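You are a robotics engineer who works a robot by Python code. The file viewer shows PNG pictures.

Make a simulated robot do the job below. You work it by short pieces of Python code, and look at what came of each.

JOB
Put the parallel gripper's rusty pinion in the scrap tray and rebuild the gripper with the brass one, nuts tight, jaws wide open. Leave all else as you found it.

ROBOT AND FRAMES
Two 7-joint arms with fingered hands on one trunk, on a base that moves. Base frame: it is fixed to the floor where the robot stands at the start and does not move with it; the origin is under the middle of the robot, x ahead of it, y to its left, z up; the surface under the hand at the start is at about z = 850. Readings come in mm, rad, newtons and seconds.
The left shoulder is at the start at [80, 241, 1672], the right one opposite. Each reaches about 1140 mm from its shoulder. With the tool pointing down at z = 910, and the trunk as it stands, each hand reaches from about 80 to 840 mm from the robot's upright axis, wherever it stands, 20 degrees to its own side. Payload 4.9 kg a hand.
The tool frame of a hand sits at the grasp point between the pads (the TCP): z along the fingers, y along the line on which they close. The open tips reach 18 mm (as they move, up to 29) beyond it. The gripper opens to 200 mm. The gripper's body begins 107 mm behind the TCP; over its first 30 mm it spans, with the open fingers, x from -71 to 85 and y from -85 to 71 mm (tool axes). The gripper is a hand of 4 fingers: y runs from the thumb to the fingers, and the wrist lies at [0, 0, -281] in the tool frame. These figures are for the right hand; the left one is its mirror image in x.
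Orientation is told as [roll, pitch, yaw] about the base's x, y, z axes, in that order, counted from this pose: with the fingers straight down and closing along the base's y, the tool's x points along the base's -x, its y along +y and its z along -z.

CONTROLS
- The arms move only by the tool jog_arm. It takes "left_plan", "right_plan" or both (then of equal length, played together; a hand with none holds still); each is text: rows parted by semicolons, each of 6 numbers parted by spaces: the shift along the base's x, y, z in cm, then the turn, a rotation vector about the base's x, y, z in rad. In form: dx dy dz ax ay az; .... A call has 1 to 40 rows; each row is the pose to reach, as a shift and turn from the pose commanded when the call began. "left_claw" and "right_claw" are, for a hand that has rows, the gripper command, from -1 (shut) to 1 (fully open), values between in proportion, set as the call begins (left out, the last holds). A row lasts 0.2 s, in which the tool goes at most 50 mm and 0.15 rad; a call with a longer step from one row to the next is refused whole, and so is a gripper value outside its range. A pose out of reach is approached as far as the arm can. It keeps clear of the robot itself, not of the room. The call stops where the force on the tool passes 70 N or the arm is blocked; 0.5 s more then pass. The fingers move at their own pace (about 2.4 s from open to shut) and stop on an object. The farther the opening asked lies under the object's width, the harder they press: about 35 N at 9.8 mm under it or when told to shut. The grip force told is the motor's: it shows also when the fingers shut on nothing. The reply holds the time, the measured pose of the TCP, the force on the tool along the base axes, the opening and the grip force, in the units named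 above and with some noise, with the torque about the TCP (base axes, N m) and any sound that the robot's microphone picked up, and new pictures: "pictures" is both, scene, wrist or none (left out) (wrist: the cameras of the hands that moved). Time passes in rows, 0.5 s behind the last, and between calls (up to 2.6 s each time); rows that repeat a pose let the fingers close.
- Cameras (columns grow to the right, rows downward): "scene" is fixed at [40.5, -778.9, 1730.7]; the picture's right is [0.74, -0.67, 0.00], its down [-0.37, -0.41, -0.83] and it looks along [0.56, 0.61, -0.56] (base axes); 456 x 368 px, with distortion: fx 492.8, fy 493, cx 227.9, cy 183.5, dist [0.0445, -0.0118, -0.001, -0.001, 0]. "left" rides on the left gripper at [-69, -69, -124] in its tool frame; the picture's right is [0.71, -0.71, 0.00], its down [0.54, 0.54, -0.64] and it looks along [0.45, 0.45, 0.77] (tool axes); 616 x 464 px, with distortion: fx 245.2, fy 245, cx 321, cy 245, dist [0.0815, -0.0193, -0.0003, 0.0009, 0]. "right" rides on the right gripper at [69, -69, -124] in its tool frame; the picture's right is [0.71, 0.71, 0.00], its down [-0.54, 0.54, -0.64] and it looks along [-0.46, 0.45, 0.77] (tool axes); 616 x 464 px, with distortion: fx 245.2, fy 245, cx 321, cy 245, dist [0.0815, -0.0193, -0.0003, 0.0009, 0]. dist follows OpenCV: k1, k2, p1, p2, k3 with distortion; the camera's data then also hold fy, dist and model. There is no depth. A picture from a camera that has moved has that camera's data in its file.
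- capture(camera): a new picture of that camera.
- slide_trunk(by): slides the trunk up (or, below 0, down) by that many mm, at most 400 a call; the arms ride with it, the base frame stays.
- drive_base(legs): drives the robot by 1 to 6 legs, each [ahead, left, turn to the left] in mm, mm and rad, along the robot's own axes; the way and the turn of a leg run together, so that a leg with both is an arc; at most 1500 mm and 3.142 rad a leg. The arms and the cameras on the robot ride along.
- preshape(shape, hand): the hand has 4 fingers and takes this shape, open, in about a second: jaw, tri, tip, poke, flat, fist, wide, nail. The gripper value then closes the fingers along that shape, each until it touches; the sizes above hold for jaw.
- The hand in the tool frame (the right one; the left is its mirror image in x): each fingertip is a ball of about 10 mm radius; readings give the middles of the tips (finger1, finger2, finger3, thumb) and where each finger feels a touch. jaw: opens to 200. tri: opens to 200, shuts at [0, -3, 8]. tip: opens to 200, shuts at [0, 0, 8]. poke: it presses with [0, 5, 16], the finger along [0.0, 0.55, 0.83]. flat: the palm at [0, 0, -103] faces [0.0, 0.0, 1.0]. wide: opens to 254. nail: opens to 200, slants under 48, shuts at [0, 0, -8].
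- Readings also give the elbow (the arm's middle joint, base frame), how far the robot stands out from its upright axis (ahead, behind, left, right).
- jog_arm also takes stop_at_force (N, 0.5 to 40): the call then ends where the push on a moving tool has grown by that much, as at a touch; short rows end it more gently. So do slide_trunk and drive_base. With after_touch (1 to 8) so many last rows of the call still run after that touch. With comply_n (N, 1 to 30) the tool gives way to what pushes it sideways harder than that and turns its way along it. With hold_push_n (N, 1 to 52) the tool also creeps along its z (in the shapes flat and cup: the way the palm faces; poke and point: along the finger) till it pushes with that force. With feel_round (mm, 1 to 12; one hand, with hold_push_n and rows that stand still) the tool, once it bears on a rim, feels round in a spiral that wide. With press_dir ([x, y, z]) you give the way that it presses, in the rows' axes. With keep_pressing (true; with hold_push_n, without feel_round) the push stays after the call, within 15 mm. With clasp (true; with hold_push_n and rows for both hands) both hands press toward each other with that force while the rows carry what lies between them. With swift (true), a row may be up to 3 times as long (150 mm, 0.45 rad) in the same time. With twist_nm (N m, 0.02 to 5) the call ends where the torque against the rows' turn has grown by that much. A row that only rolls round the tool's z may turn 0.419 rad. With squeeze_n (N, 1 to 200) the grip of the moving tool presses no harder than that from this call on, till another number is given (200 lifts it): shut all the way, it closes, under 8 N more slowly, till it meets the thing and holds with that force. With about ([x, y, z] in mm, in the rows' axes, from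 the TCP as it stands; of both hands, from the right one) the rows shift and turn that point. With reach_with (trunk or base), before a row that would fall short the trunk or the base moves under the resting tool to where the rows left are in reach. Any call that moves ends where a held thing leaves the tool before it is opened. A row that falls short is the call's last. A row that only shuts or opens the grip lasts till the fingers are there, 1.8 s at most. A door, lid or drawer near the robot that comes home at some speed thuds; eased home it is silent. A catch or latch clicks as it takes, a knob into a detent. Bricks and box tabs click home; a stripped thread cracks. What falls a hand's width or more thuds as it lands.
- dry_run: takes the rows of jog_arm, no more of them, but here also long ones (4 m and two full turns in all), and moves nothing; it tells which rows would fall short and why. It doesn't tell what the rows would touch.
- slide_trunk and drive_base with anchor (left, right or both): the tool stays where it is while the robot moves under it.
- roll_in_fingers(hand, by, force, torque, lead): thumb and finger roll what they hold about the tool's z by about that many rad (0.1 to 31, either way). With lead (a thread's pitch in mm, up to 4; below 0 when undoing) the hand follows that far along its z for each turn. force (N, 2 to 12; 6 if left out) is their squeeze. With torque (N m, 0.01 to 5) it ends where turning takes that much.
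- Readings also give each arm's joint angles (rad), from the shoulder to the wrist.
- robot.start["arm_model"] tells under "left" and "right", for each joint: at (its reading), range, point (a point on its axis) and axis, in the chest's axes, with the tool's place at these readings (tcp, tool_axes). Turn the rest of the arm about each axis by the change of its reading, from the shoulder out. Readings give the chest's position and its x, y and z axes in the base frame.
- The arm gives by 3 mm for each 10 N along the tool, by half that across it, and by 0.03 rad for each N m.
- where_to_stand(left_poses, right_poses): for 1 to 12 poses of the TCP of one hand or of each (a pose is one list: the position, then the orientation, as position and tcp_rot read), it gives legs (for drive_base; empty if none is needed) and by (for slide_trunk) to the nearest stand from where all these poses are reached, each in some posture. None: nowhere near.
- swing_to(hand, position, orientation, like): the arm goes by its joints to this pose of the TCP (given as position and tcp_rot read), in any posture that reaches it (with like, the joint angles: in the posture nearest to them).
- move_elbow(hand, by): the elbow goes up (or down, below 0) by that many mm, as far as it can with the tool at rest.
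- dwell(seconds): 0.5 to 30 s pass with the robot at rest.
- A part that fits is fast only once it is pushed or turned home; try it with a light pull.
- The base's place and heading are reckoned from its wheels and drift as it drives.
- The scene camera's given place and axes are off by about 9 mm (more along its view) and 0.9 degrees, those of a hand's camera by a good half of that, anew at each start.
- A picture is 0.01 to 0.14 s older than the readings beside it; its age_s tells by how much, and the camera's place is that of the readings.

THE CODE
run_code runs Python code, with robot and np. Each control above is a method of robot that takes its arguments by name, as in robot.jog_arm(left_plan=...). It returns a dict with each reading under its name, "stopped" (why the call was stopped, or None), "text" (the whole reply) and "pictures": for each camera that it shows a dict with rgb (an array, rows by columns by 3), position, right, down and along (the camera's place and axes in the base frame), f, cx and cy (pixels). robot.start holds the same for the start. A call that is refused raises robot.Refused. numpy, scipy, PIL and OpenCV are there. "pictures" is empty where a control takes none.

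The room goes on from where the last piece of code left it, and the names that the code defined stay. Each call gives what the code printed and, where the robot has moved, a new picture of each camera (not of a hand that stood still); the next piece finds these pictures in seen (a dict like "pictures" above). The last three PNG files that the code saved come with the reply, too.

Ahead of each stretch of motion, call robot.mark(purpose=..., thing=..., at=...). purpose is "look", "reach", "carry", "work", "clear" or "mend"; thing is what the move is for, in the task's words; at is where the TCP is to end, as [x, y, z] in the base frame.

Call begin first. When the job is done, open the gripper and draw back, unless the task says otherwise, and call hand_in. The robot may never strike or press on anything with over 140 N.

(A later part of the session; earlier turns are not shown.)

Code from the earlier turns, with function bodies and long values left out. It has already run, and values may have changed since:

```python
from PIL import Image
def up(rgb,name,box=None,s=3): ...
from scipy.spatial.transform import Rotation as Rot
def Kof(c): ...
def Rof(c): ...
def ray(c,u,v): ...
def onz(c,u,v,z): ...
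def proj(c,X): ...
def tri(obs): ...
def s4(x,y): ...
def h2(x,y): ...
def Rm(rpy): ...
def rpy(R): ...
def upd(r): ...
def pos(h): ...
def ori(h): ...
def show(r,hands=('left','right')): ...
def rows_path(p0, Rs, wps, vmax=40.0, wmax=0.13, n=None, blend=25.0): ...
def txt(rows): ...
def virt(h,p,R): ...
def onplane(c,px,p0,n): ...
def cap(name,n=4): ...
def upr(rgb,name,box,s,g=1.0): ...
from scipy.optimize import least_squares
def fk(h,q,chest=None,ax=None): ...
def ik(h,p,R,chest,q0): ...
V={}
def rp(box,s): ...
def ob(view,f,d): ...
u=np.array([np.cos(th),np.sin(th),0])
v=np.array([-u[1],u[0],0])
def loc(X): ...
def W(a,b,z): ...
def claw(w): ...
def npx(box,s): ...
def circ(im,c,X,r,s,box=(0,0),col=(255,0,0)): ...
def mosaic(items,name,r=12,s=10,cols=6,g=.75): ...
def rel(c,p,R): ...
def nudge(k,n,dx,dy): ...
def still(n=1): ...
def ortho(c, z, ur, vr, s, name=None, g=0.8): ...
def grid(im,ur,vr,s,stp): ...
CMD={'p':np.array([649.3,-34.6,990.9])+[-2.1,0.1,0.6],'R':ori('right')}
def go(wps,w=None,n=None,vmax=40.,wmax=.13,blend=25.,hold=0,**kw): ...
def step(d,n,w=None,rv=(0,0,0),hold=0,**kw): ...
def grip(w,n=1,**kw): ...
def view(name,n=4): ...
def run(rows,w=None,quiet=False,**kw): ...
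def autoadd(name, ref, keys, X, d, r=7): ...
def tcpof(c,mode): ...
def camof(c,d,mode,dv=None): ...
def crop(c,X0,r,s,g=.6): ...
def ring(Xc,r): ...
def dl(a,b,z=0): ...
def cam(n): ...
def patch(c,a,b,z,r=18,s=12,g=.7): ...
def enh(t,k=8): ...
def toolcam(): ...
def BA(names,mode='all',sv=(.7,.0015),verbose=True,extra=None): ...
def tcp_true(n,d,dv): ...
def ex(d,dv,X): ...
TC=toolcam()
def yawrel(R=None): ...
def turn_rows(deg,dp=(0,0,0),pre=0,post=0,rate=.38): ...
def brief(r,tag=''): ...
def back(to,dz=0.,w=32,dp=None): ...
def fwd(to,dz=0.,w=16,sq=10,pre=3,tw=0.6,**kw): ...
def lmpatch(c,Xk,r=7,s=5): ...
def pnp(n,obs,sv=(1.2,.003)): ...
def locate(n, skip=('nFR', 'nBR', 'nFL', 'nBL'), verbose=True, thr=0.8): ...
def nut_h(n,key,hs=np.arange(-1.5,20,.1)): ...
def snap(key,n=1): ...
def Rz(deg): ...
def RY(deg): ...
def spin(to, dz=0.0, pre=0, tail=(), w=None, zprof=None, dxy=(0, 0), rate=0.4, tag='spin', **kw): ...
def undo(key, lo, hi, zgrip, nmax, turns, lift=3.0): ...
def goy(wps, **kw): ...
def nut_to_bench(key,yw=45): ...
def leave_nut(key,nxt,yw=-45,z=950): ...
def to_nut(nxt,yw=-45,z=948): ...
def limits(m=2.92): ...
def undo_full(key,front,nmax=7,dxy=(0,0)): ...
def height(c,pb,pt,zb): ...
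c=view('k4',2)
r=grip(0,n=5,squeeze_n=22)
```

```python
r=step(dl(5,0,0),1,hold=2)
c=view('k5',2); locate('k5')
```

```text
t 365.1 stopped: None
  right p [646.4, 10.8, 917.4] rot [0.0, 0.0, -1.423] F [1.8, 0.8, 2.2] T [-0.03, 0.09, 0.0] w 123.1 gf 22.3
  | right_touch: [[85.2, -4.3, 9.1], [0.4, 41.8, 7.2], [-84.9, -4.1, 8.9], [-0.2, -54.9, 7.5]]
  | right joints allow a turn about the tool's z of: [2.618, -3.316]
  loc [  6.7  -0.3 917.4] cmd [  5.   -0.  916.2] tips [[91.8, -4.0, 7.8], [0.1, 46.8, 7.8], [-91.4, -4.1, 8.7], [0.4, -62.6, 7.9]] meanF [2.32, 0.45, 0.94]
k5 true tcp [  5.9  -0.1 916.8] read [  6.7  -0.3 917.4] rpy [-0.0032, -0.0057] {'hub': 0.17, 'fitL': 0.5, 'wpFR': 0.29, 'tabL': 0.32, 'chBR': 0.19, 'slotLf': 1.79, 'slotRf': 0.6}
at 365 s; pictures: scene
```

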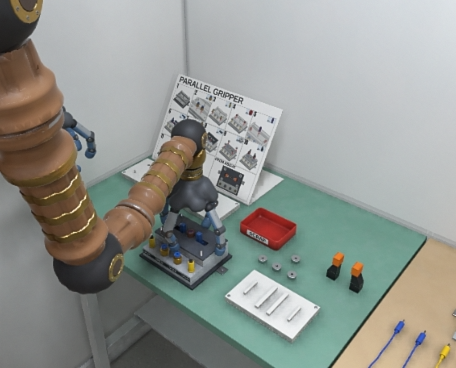

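```python
robot.mark(purpose='work',thing="lift the cover off its studs",at=W(6.5,0,956).tolist())
rows=[np.r_[dl(1.5,0,z),0,0,0] for z in (2,5,8,12,16,20,24,29,34,40)]
r=run(rows,stop_at_force=22)
c=view('k6'); locate('k6',skip=('nFR','nBR','nFL','nBL','slotLf','slotLb','slotRf','slotRb','hub')); up(c['rgb'],'a.png',None,2)
L7=cap('left',4); upr(L7['rgb'],'b.png',(0,40,200,280),5,.7)
```

```text
t 367.6 stopped: None
  right p [645.3, 11.3, 956.6] rot [0.002, 0.0, -1.423] F [0.0, 0.4, -2.5] T [0.0, 0.0, 0.02] w 123.5 gf 21.9
  | right_touch: [[85.4, -4.9, 8.4], [-0.2, 40.8, 6.8], [-84.9, -4.3, 9.8], [-0.2, -54.9, 7.7]]
  | right joints allow a turn about the tool's z of: [2.618, -3.316]
  loc [  5.6   0.3 956.6] cmd [  6.5  -0.  956.2] tips [[92.3, -4.9, 7.6], [-0.2, 46.0, 5.8], [-91.4, -4.1, 8.7], [0.4, -62.6, 7.9]] meanF None
k6 true tcp [  6.2  -0.6 956.7] read [  5.6   0.3 956.6] rpy [0.0022, 0.0011] {'fitL': 0.18, 'wpFR': 0.5, 'wpscr': 0.16, 'tabL': 0.34, 'chBR': 0.08}
at 368 s; pictures: scene, right, a.png, b.png
```

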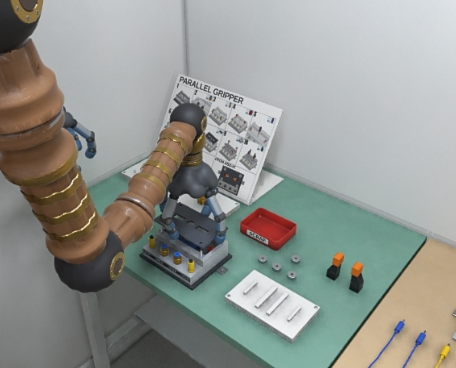

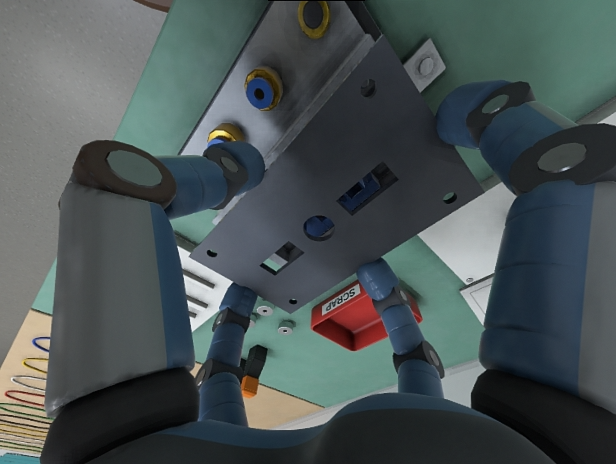

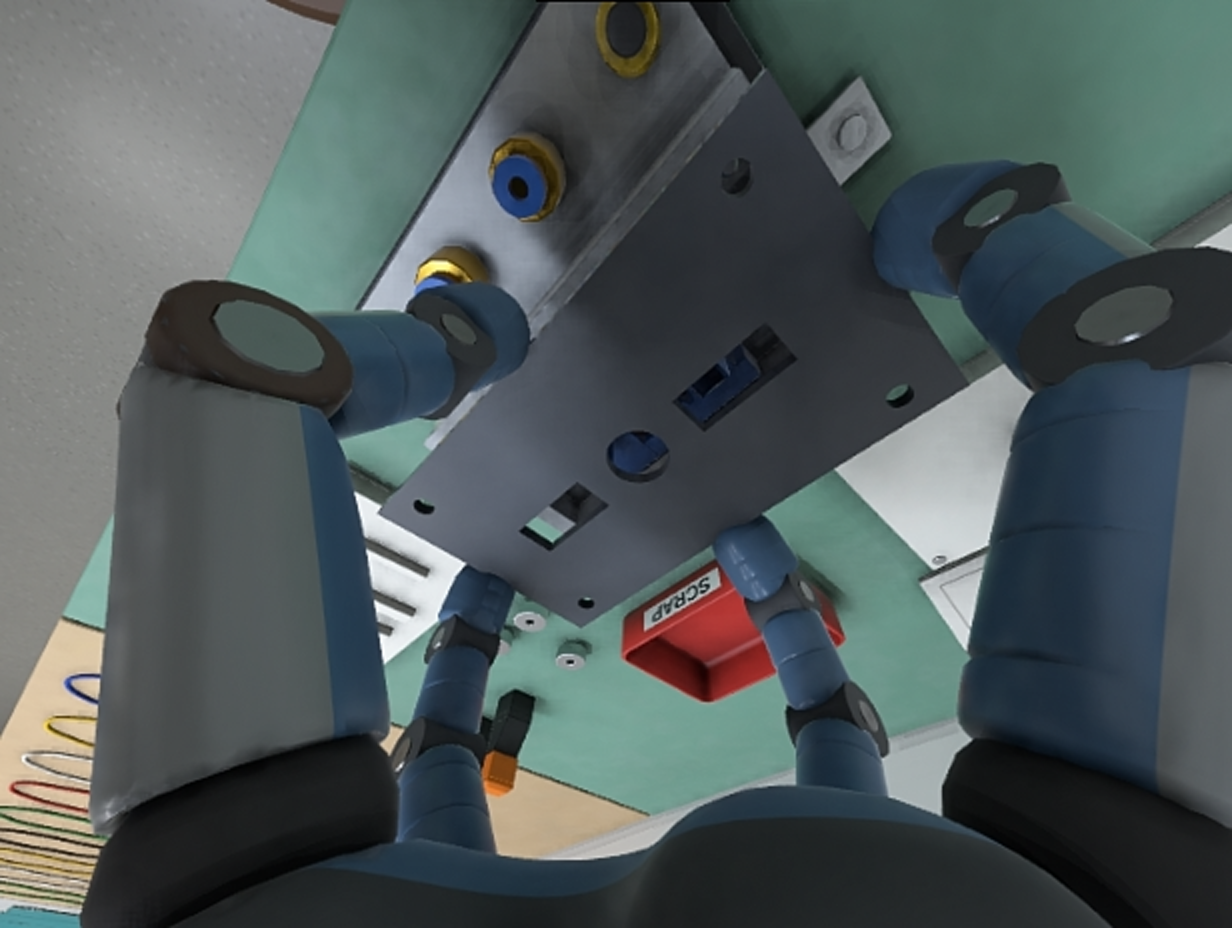

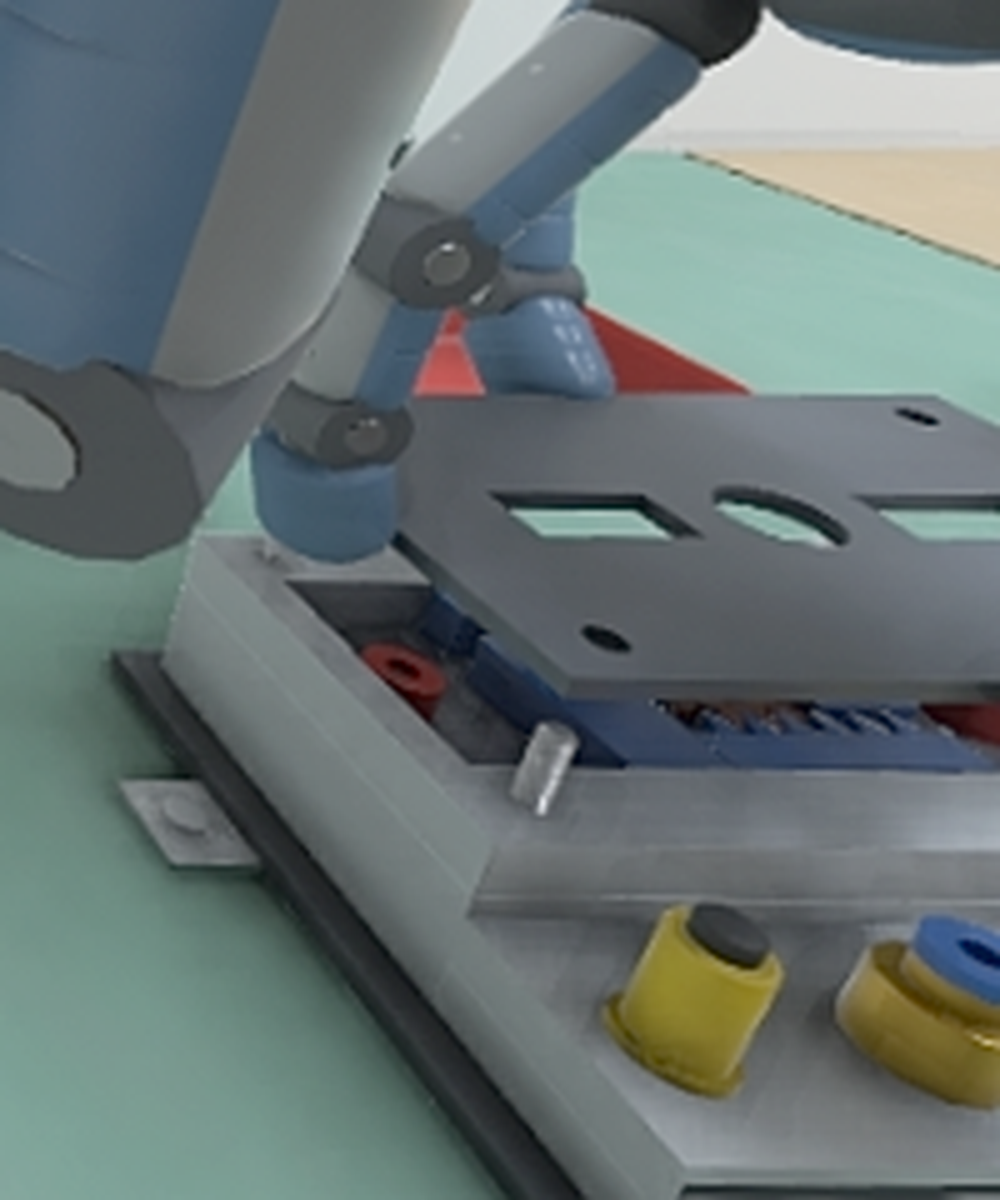

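```python
def cover_pose(obs,x0):
    # obs: {(a,b): pixel} points on the cover's top face; returns pose in tool frame
    Pm=np.array([[a,b,0.] for a,b in obs]); U=np.array(list(obs.values()))
    f=lambda x:(proj(TC,Rot.from_rotvec(x[3:]).apply(Pm@x0[1].T)+x[:3])-U).ravel()
    o=least_squares(f,np.r_[x0[0],0,0,0]); return o.x[:3],Rot.from_rotvec(o.x[3:]).as_matrix()@x0[1],np.round(o.fun,2),o.x[3:]
LOCR=np.array([u,v,[0,0,1]]).T
obs={(-38,70):h2(736,175),(38,70):h2(900,395),(-38,-70):h2(423,505),(38,-70):h2(586,602),(0,0):h2(638,456),(48,85):h2(970,381),(48,-85):h2(583,626),(-48,-85):h2(379,514)}
t_,R_,res,rv=cover_pose(obs,(np.array([0,-6,7.]),CMD['R'].T@LOCR)); print(t_,np.round(rv,4).tolist(),res)
robot.mark(purpose='carry',thing="the cover to its ribbed rest",at=W(-16,-274,884).tolist())
r=goy([(0,-60,962,-90),(-16,-274,950,-90),(-16,-274,893,-90)],blend=25,vmax=34)
c=view('k7',2); up(c['rgb'],'a.png',None,2)
```

```text
[ 0.4 -7.3  6.6] [-0.0189, 0.0021, -0.0053] [-0.2  0.3  0.1 -0.7  0.8  0.4  0.5 -0.2 -0.1  0.1  0.2  0.3 -0.5  0.2 -0.8 -0.6]
t 370.6 stopped: None
  right p [664.2, -266.2, 893.0] rot [0.002, 0.005, -1.423] F [-0.2, -0.6, -0.9] T [-0.01, -0.04, 0.04] w 123.6 gf 22.1
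  | right_touch: [[85.7, -5.2, 8.1], [-0.2, 40.8, 7.0], [-84.2, -4.9, 9.1], [-0.3, -54.9, 7.4]]
  | right joints allow a turn about the tool's z of: [3.142, -2.793]
  loc [ -16. -277.  893.] cmd [ -16. -274.  893.] tips [[92.3, -4.9, 7.6], [-0.2, 46.0, 5.8], [-91.4, -4.1, 8.7], [0.4, -62.6, 7.9]] meanF None
at 371 s; pictures: scene, right, a.png
```

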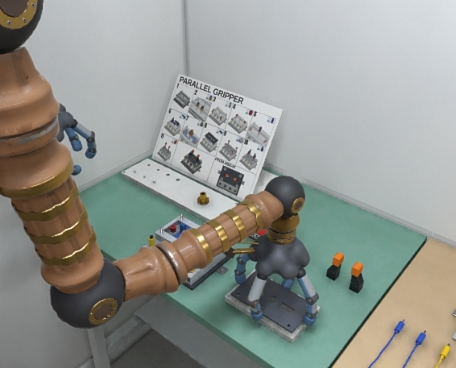

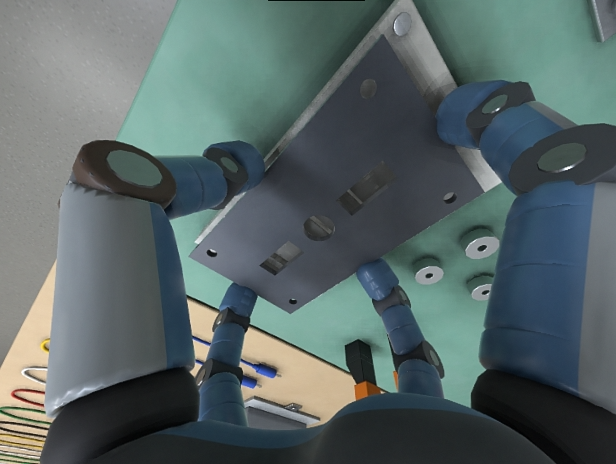

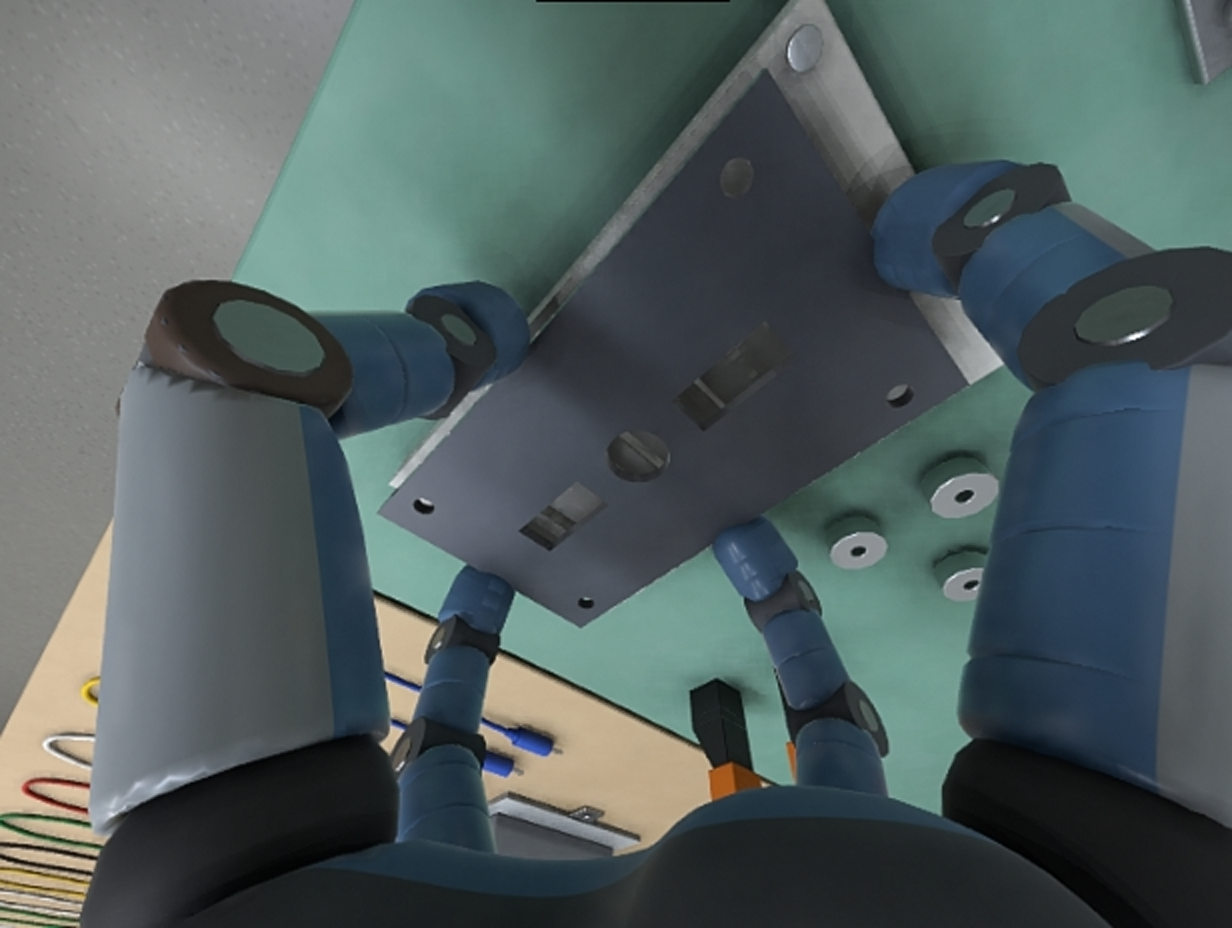

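```python
r=step([0,0,-16],8,stop_at_force=4)
c=view('k8',2); up(c['rgb'],'a.png',None,2)
```

```text
t 372.4 stopped: stopped in row 6 (right hand): the force on the tool changed by as much as was asked; the commanded pose now lies on the row's line, as far along as the tool got
  right p [663.2, -265.3, 885.7] rot [0.0, 0.003, -1.423] F [0.9, -1.0, 0.6] T [-0.02, 0.07, -0.01] w 123.3 gf 22.0
  | right_touch: [[84.2, -5.1, 8.4], [0.4, 41.0, 6.9], [-85.1, -4.0, 8.8], [0.5, -54.6, 6.6]]
  | right joints allow a turn about the tool's z of: [3.142, -2.793]
  | stopped in row 6 (right hand): the force on the tool changed by as much as was asked; the commanded pose now lies on the row's line, as far along as the tool got
  loc [ -16.9 -275.9  885.7] cmd [ -16.  -274.   885.7] tips [[92.3, -4.9, 7.6], [0.1, 47.1, 7.7], [-91.4, -4.1, 8.7], [-0.4, -63.1, 7.1]] meanF None
at 372 s; pictures: scene, right, a.png
```

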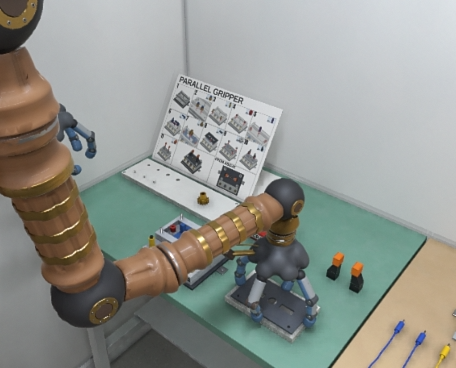

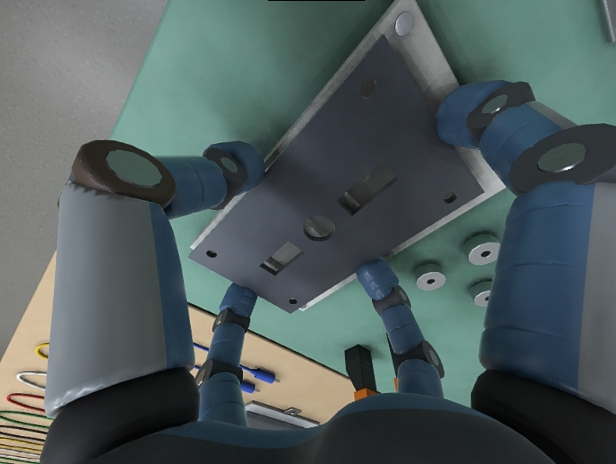

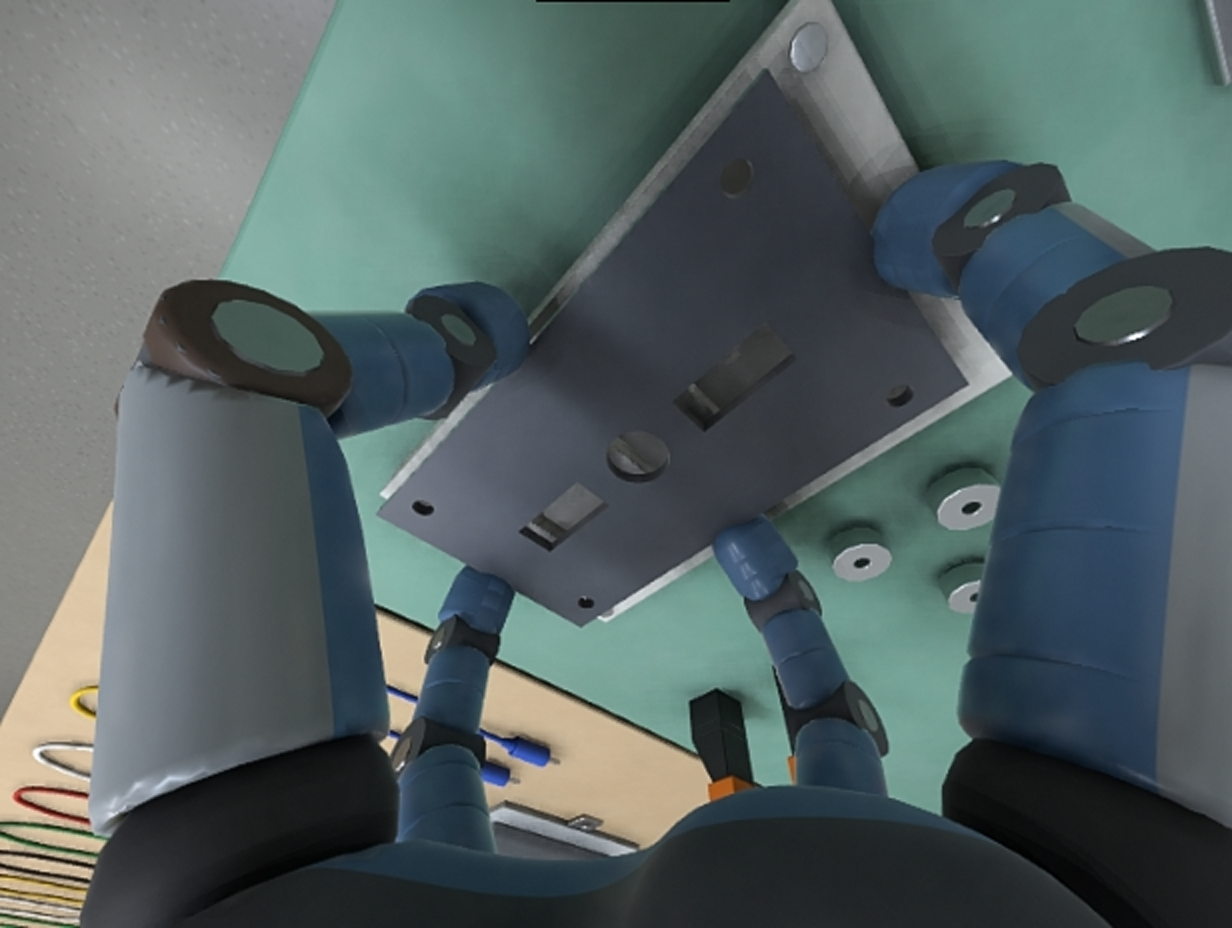

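```python
robot.mark(purpose='clear',thing="the cover on its rest",at=W(-16,-274,930).tolist())
r=grip(184,quiet=True); brief(r); print(r['right_fingertips'])
if min(abs(r['right_fingertips'][0][0]),abs(r['right_fingertips'][2][0]))>97:
    r=run([[0,0,z,0,0,0] for z in (4,16,36)],quiet=True); brief(r)
    c=view('k9',3); up(c['rgb'],'b.png',(130,0,520,340),3)
    e1=pos('right')[2]-CMD['p'][2]; e1b=tcpof(V['k9'],'cam')[0][2]-CMD['p'][2]; CMD['p'][2]+=(e1+e1b)/2; print(e1,e1b)
    robot.mark(purpose='reach',thing="the rusty pinion",at=W(0,0,922).tolist())
    r=goy([(-14,-260,975,-87),(0,0,975,-45),(0,0,962,-45)],w=44,blend=25,wmax=.14)
    c=view('m1',6); locate('m1',skip=('nFR','nBR','nFL','nBL','slotLf','slotLb','slotRf','slotRb')); up(c['rgb'],'a.png',(150,60,500,330),4)
```

```text
t 374.1 loc [ -15.8 -276.7  884.8] yaw -90 F [0.4, -0.2, -0.2] T [0.03, -0.02, 0.0] w 191.5 gf 0.0 spare 109.5 -110.1 touch None  []
[[109.5, 0.0, 8.4], [0.3, 101.5, 7.7], [-110.1, -0.7, 7.5], [0.3, -102.1, 8.4]]
 t 375.5 loc [ -14.8 -274.   921.3] yaw -90 F [0.0, -0.3, 0.1] T [-0.01, -0.02, 0.02] w 186.5 gf 0.0 spare 102.0 -100.8 touch None  []
-0.43684210526316747 -0.268373656103563
t 377.9 stopped: None
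  right p [640.6, 10.3, 961.4] rot [-0.002, 0.008, -0.636] F [1.1, -0.6, -0.2] T [-0.02, 0.06, 0.0] w 48.4 gf 0.0
  | right joints allow a turn about the tool's z of: [3.491, -2.618]
  loc [  0.9   0.  961.4] cmd [ -0.  -0. 962.] tips [[32.7, -0.2, 8.0], [-0.1, 32.0, 7.3], [-34.0, -0.1, 8.1], [-0.7, -35.0, 8.0]] meanF None
m1 true tcp [  0.2  -1.4 962. ] read [  0.9   0.  961.4] rpy [-0.0019, 0.0091] {'hub': 0.22, 'fitL': 0.35, 'silL': 0.81, 'silR': 0.76, 'stepFL': 1.28, 'wpscr': 0.06, 'chBR': 0.11}
at 378 s; pictures: scene, right, b.png, a.png
```

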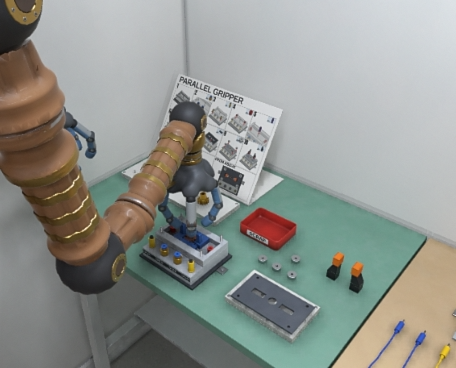

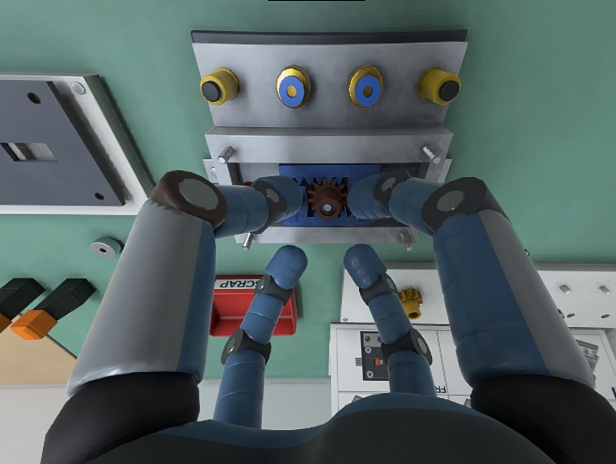

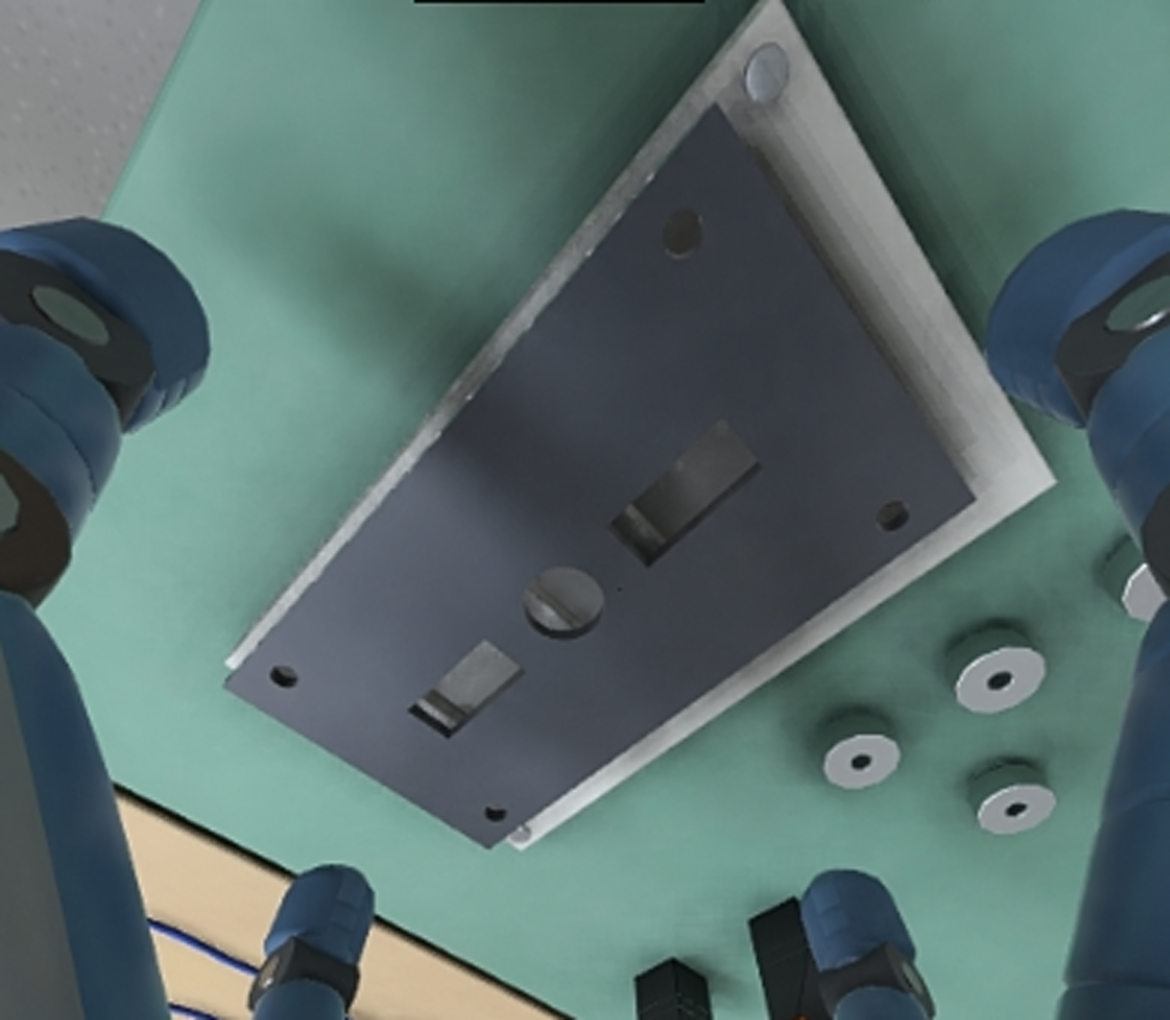

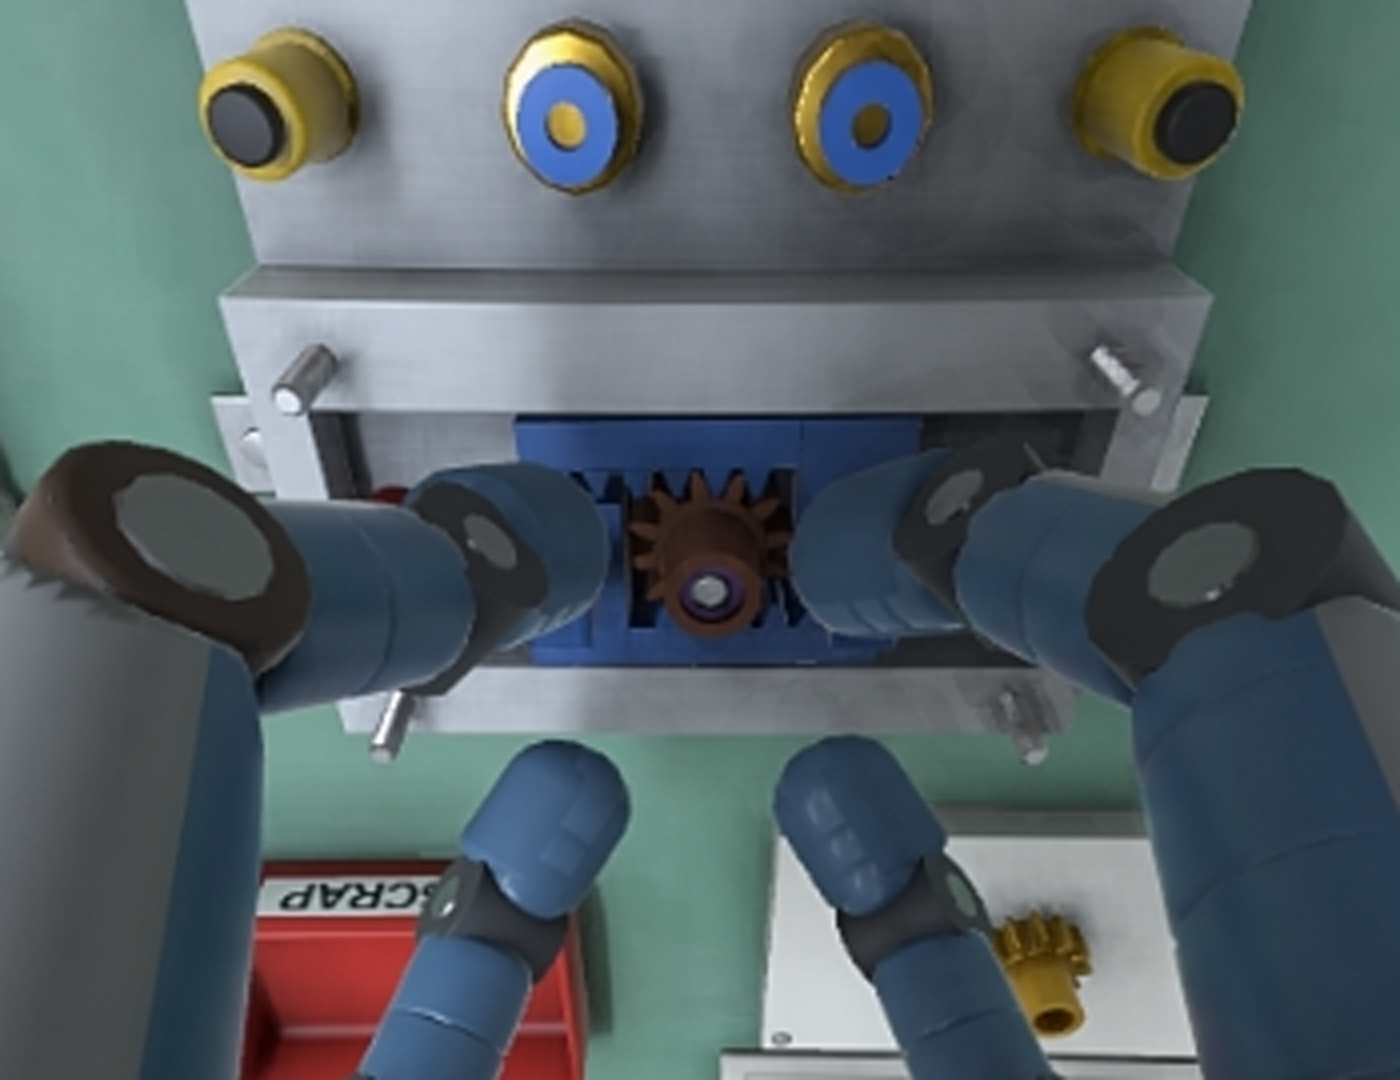

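```python
ur,vr=(-45,45),(-70,70)
Image.fromarray(grid(ortho(cam('m1'),905,ur,vr,10,g=.55),ur,vr,10,10)).save('a.png')
L8=cap('left',6); upr(L8['rgb'],'b.png',(0,90,170,200),8,.6)
```

```text
at 378 s; pictures: a.png, b.png
```

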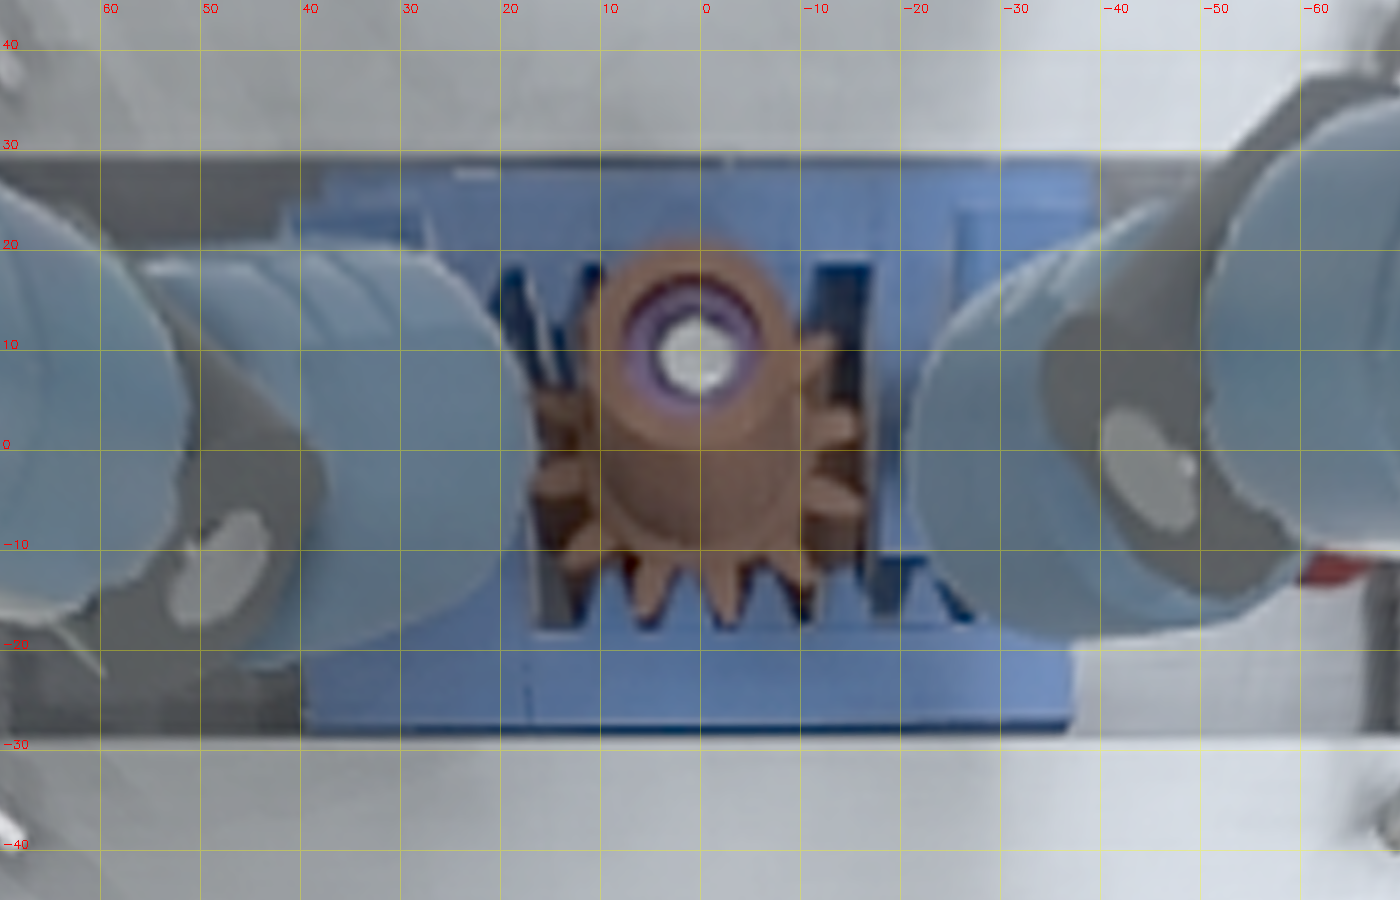

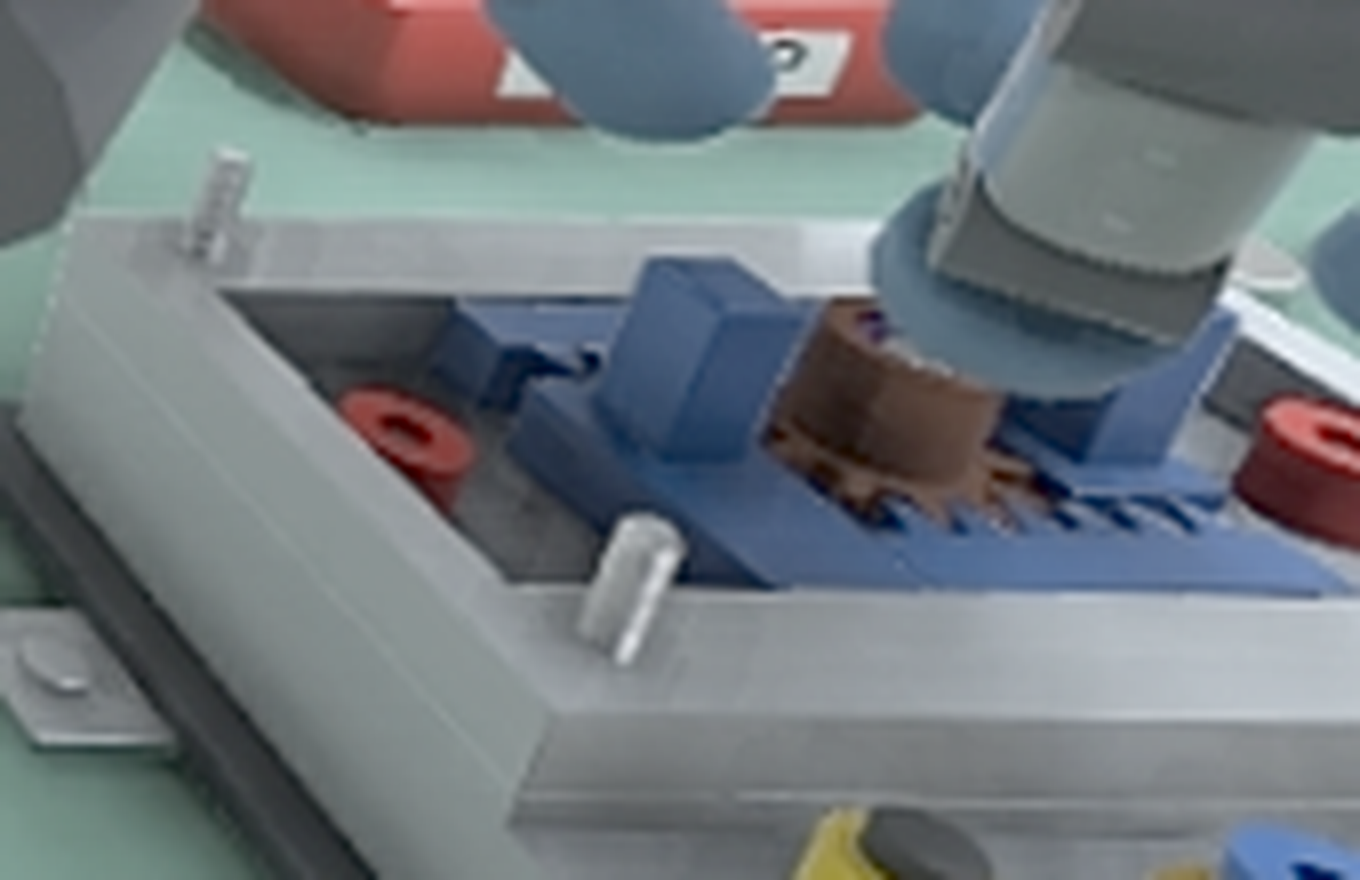

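```python
SK=('nFR','nBR','nFL','nBL','slotLf','slotLb','slotRf','slotRb')
r=upd(robot.preshape(shape='tip',hand='right')); brief(r)
r=goy([(0,.7,950,-80)],w=40,n=9,hold=1)
c=view('m2',6); locate('m2',skip=SK); up(c['rgb'],'a.png',(150,60,500,330),4)
```

```text
t 378.8 loc [ -0.1  -2.2 961.4] yaw -45 F [0.0, -0.4, -1.4] T [0.03, 0.0, 0.0] w 190.4 gf 0.1 spare 138.7 -141.7 touch None  []
t 381.5 stopped: None
  right p [639.3, 11.0, 950.1] rot [-0.004, 0.008, -1.249] F [0.0, 0.3, 0.7] T [-0.02, -0.01, 0.02] w 53.6 gf 0.9
  | right joints allow a turn about the tool's z of: [2.793, -3.142]
  loc [ -0.3   0.9 950.1] cmd [ -0.    0.7 950. ] tips [[146.2, 0.2, -13.2], [-0.3, 33.0, 7.4], [-146.2, -0.1, -12.2], [-0.6, -41.1, 8.3]] meanF None
m2 true tcp [  0.3  -0.2 950. ] read [ -0.3   0.9 950.1] rpy [-0.0041, 0.0058] {'hub': 0.59, 'fitL': 0.22, 'fitR': 0.13, 'wpFR': 0.24, 'wpscr': 0.06, 'tabL': 0.36, 'chBR': 0.1, 'rpBL': 0.26}
at 382 s; pictures: scene, right, a.png
```

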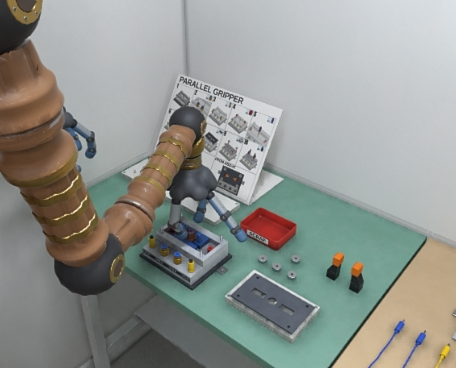

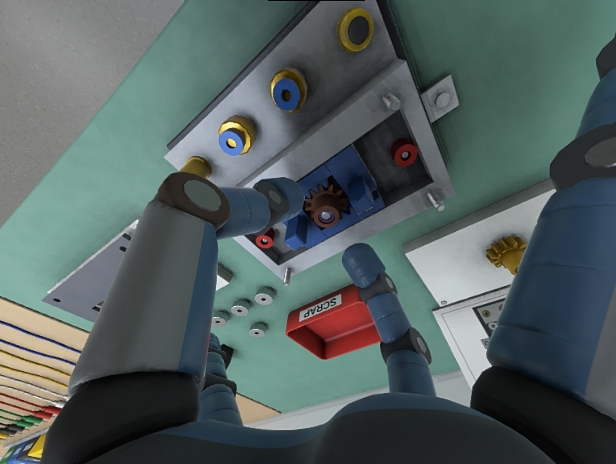

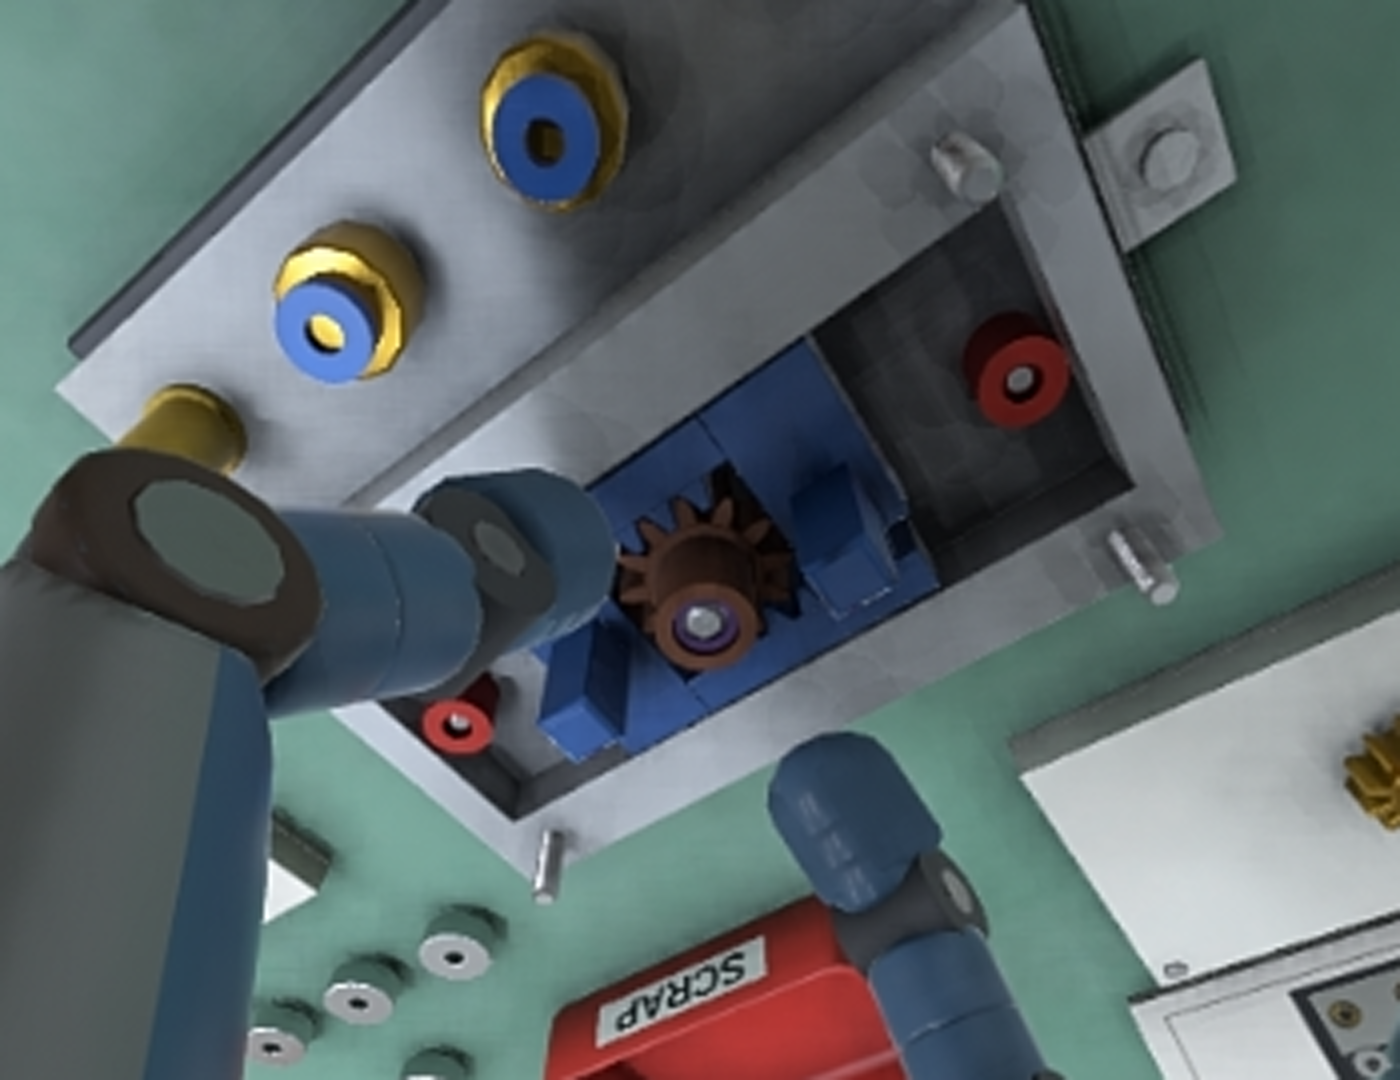

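```python
r=run([np.r_[dl(0,0,z),0,0,0] for z in (-6,-15,-22,-24.3)],quiet=True); brief(r); print(r['right_fingertips'])
r=grip(10,n=3,squeeze_n=14)
c=view('m3',6); locate('m3',skip=SK); up(c['rgb'],'a.png',(230,150,430,330),6)
```

```text
t 382.8 loc [  0.1   1.2 923.9] yaw -80 F [0.2, -0.4, 0.8] T [-0.03, 0.01, 0.0] w 39.1 gf 0.1 spare 146.2 -146.2 touch None  []
[[146.2, 0.2, -13.2], [0.3, 28.8, 8.1], [-146.2, -0.1, -12.2], [-0.5, -30.0, 8.2]]
t 384.5 stopped: None
  right p [639.8, 11.3, 923.8] rot [-0.004, 0.008, -1.249] F [0.0, 0.4, -0.7] T [-0.02, 0.03, -0.02] w 18.1 gf 14.0
  | right_touch: [-, [1.2, 8.9, 7.2], -, [-0.6, -10.5, 7.7]]
  | right joints allow a turn about the tool's z of: [2.793, -3.142]
  loc [  0.2   1.1 923.8] cmd [ -0.    0.7 925.7] tips [[120.1, 0.9, 4.5], [0.1, 15.8, 6.2], [-121.7, 0.9, 3.9], [0.2, -16.7, 6.6]] meanF [-0.16, -0.11, -0.02]
m3 true tcp [  0.4  -0.8 924.9] read [  0.2   1.1 923.8] rpy [-0.0036, 0.0048] {'wpFR': 0.1, 'silR': 0.01, 'wpscr': 0.17, 'tabL': 0.09, 'chBR': 0.25}
at 384 s; pictures: scene, right, a.png
```

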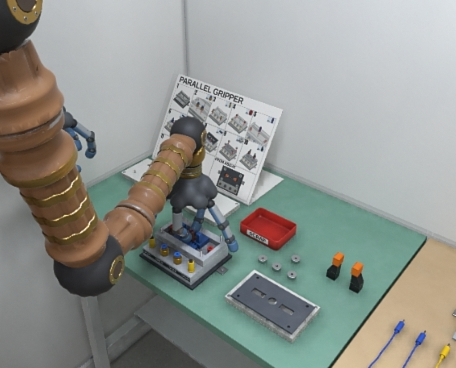

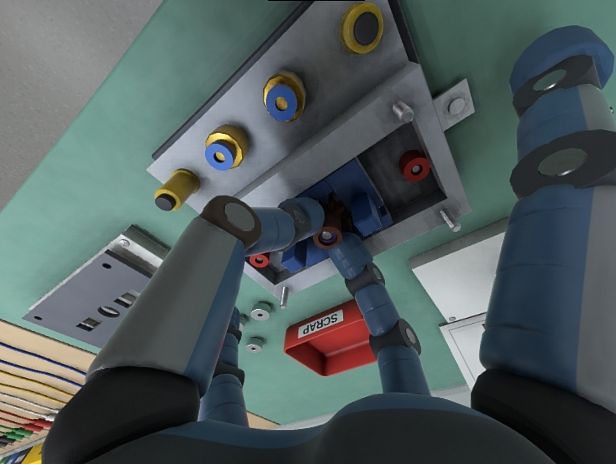

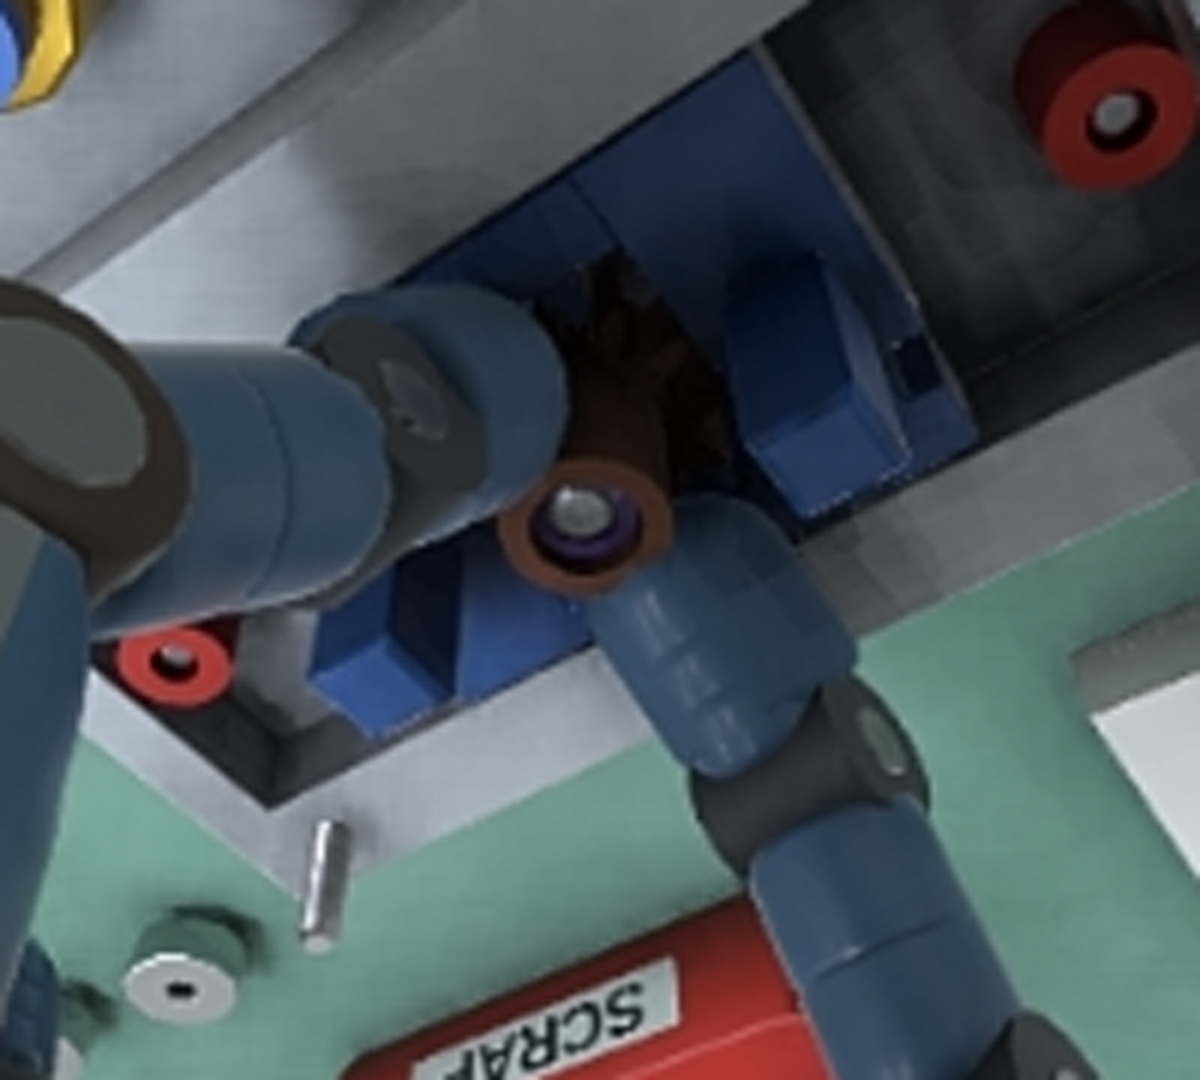

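```python
robot.mark(purpose='work',thing="back the racks off the rusty pinion and lift it out",at=W(0,0,962).tolist())
r=spin(-100,rate=.12,twist_nm=.3)
c=view('m4',6); locate('m4',skip=SK); up(c['rgb'],'a.png',(230,150,430,330),6)
```

```text
spin t 385.7 loc [ -0.2   1.3 924. ] cmdz 925.7 yaw -100 q7 0.538 F [-0.3, -0.5, 0.1] T [-0.04, 0.0, -0.01] w 18.2 gf 13.9  []
m4 true tcp [  0.1  -0.2 925.7] read [ -0.2   1.3 924. ] rpy [-0.002, 0.0045] {'hub': 0.13, 'fitL': 0.23, 'wpFR': 0.53, 'tabL': 0.45, 'rpBL': 0.46}
at 386 s; pictures: scene, right, a.png
```

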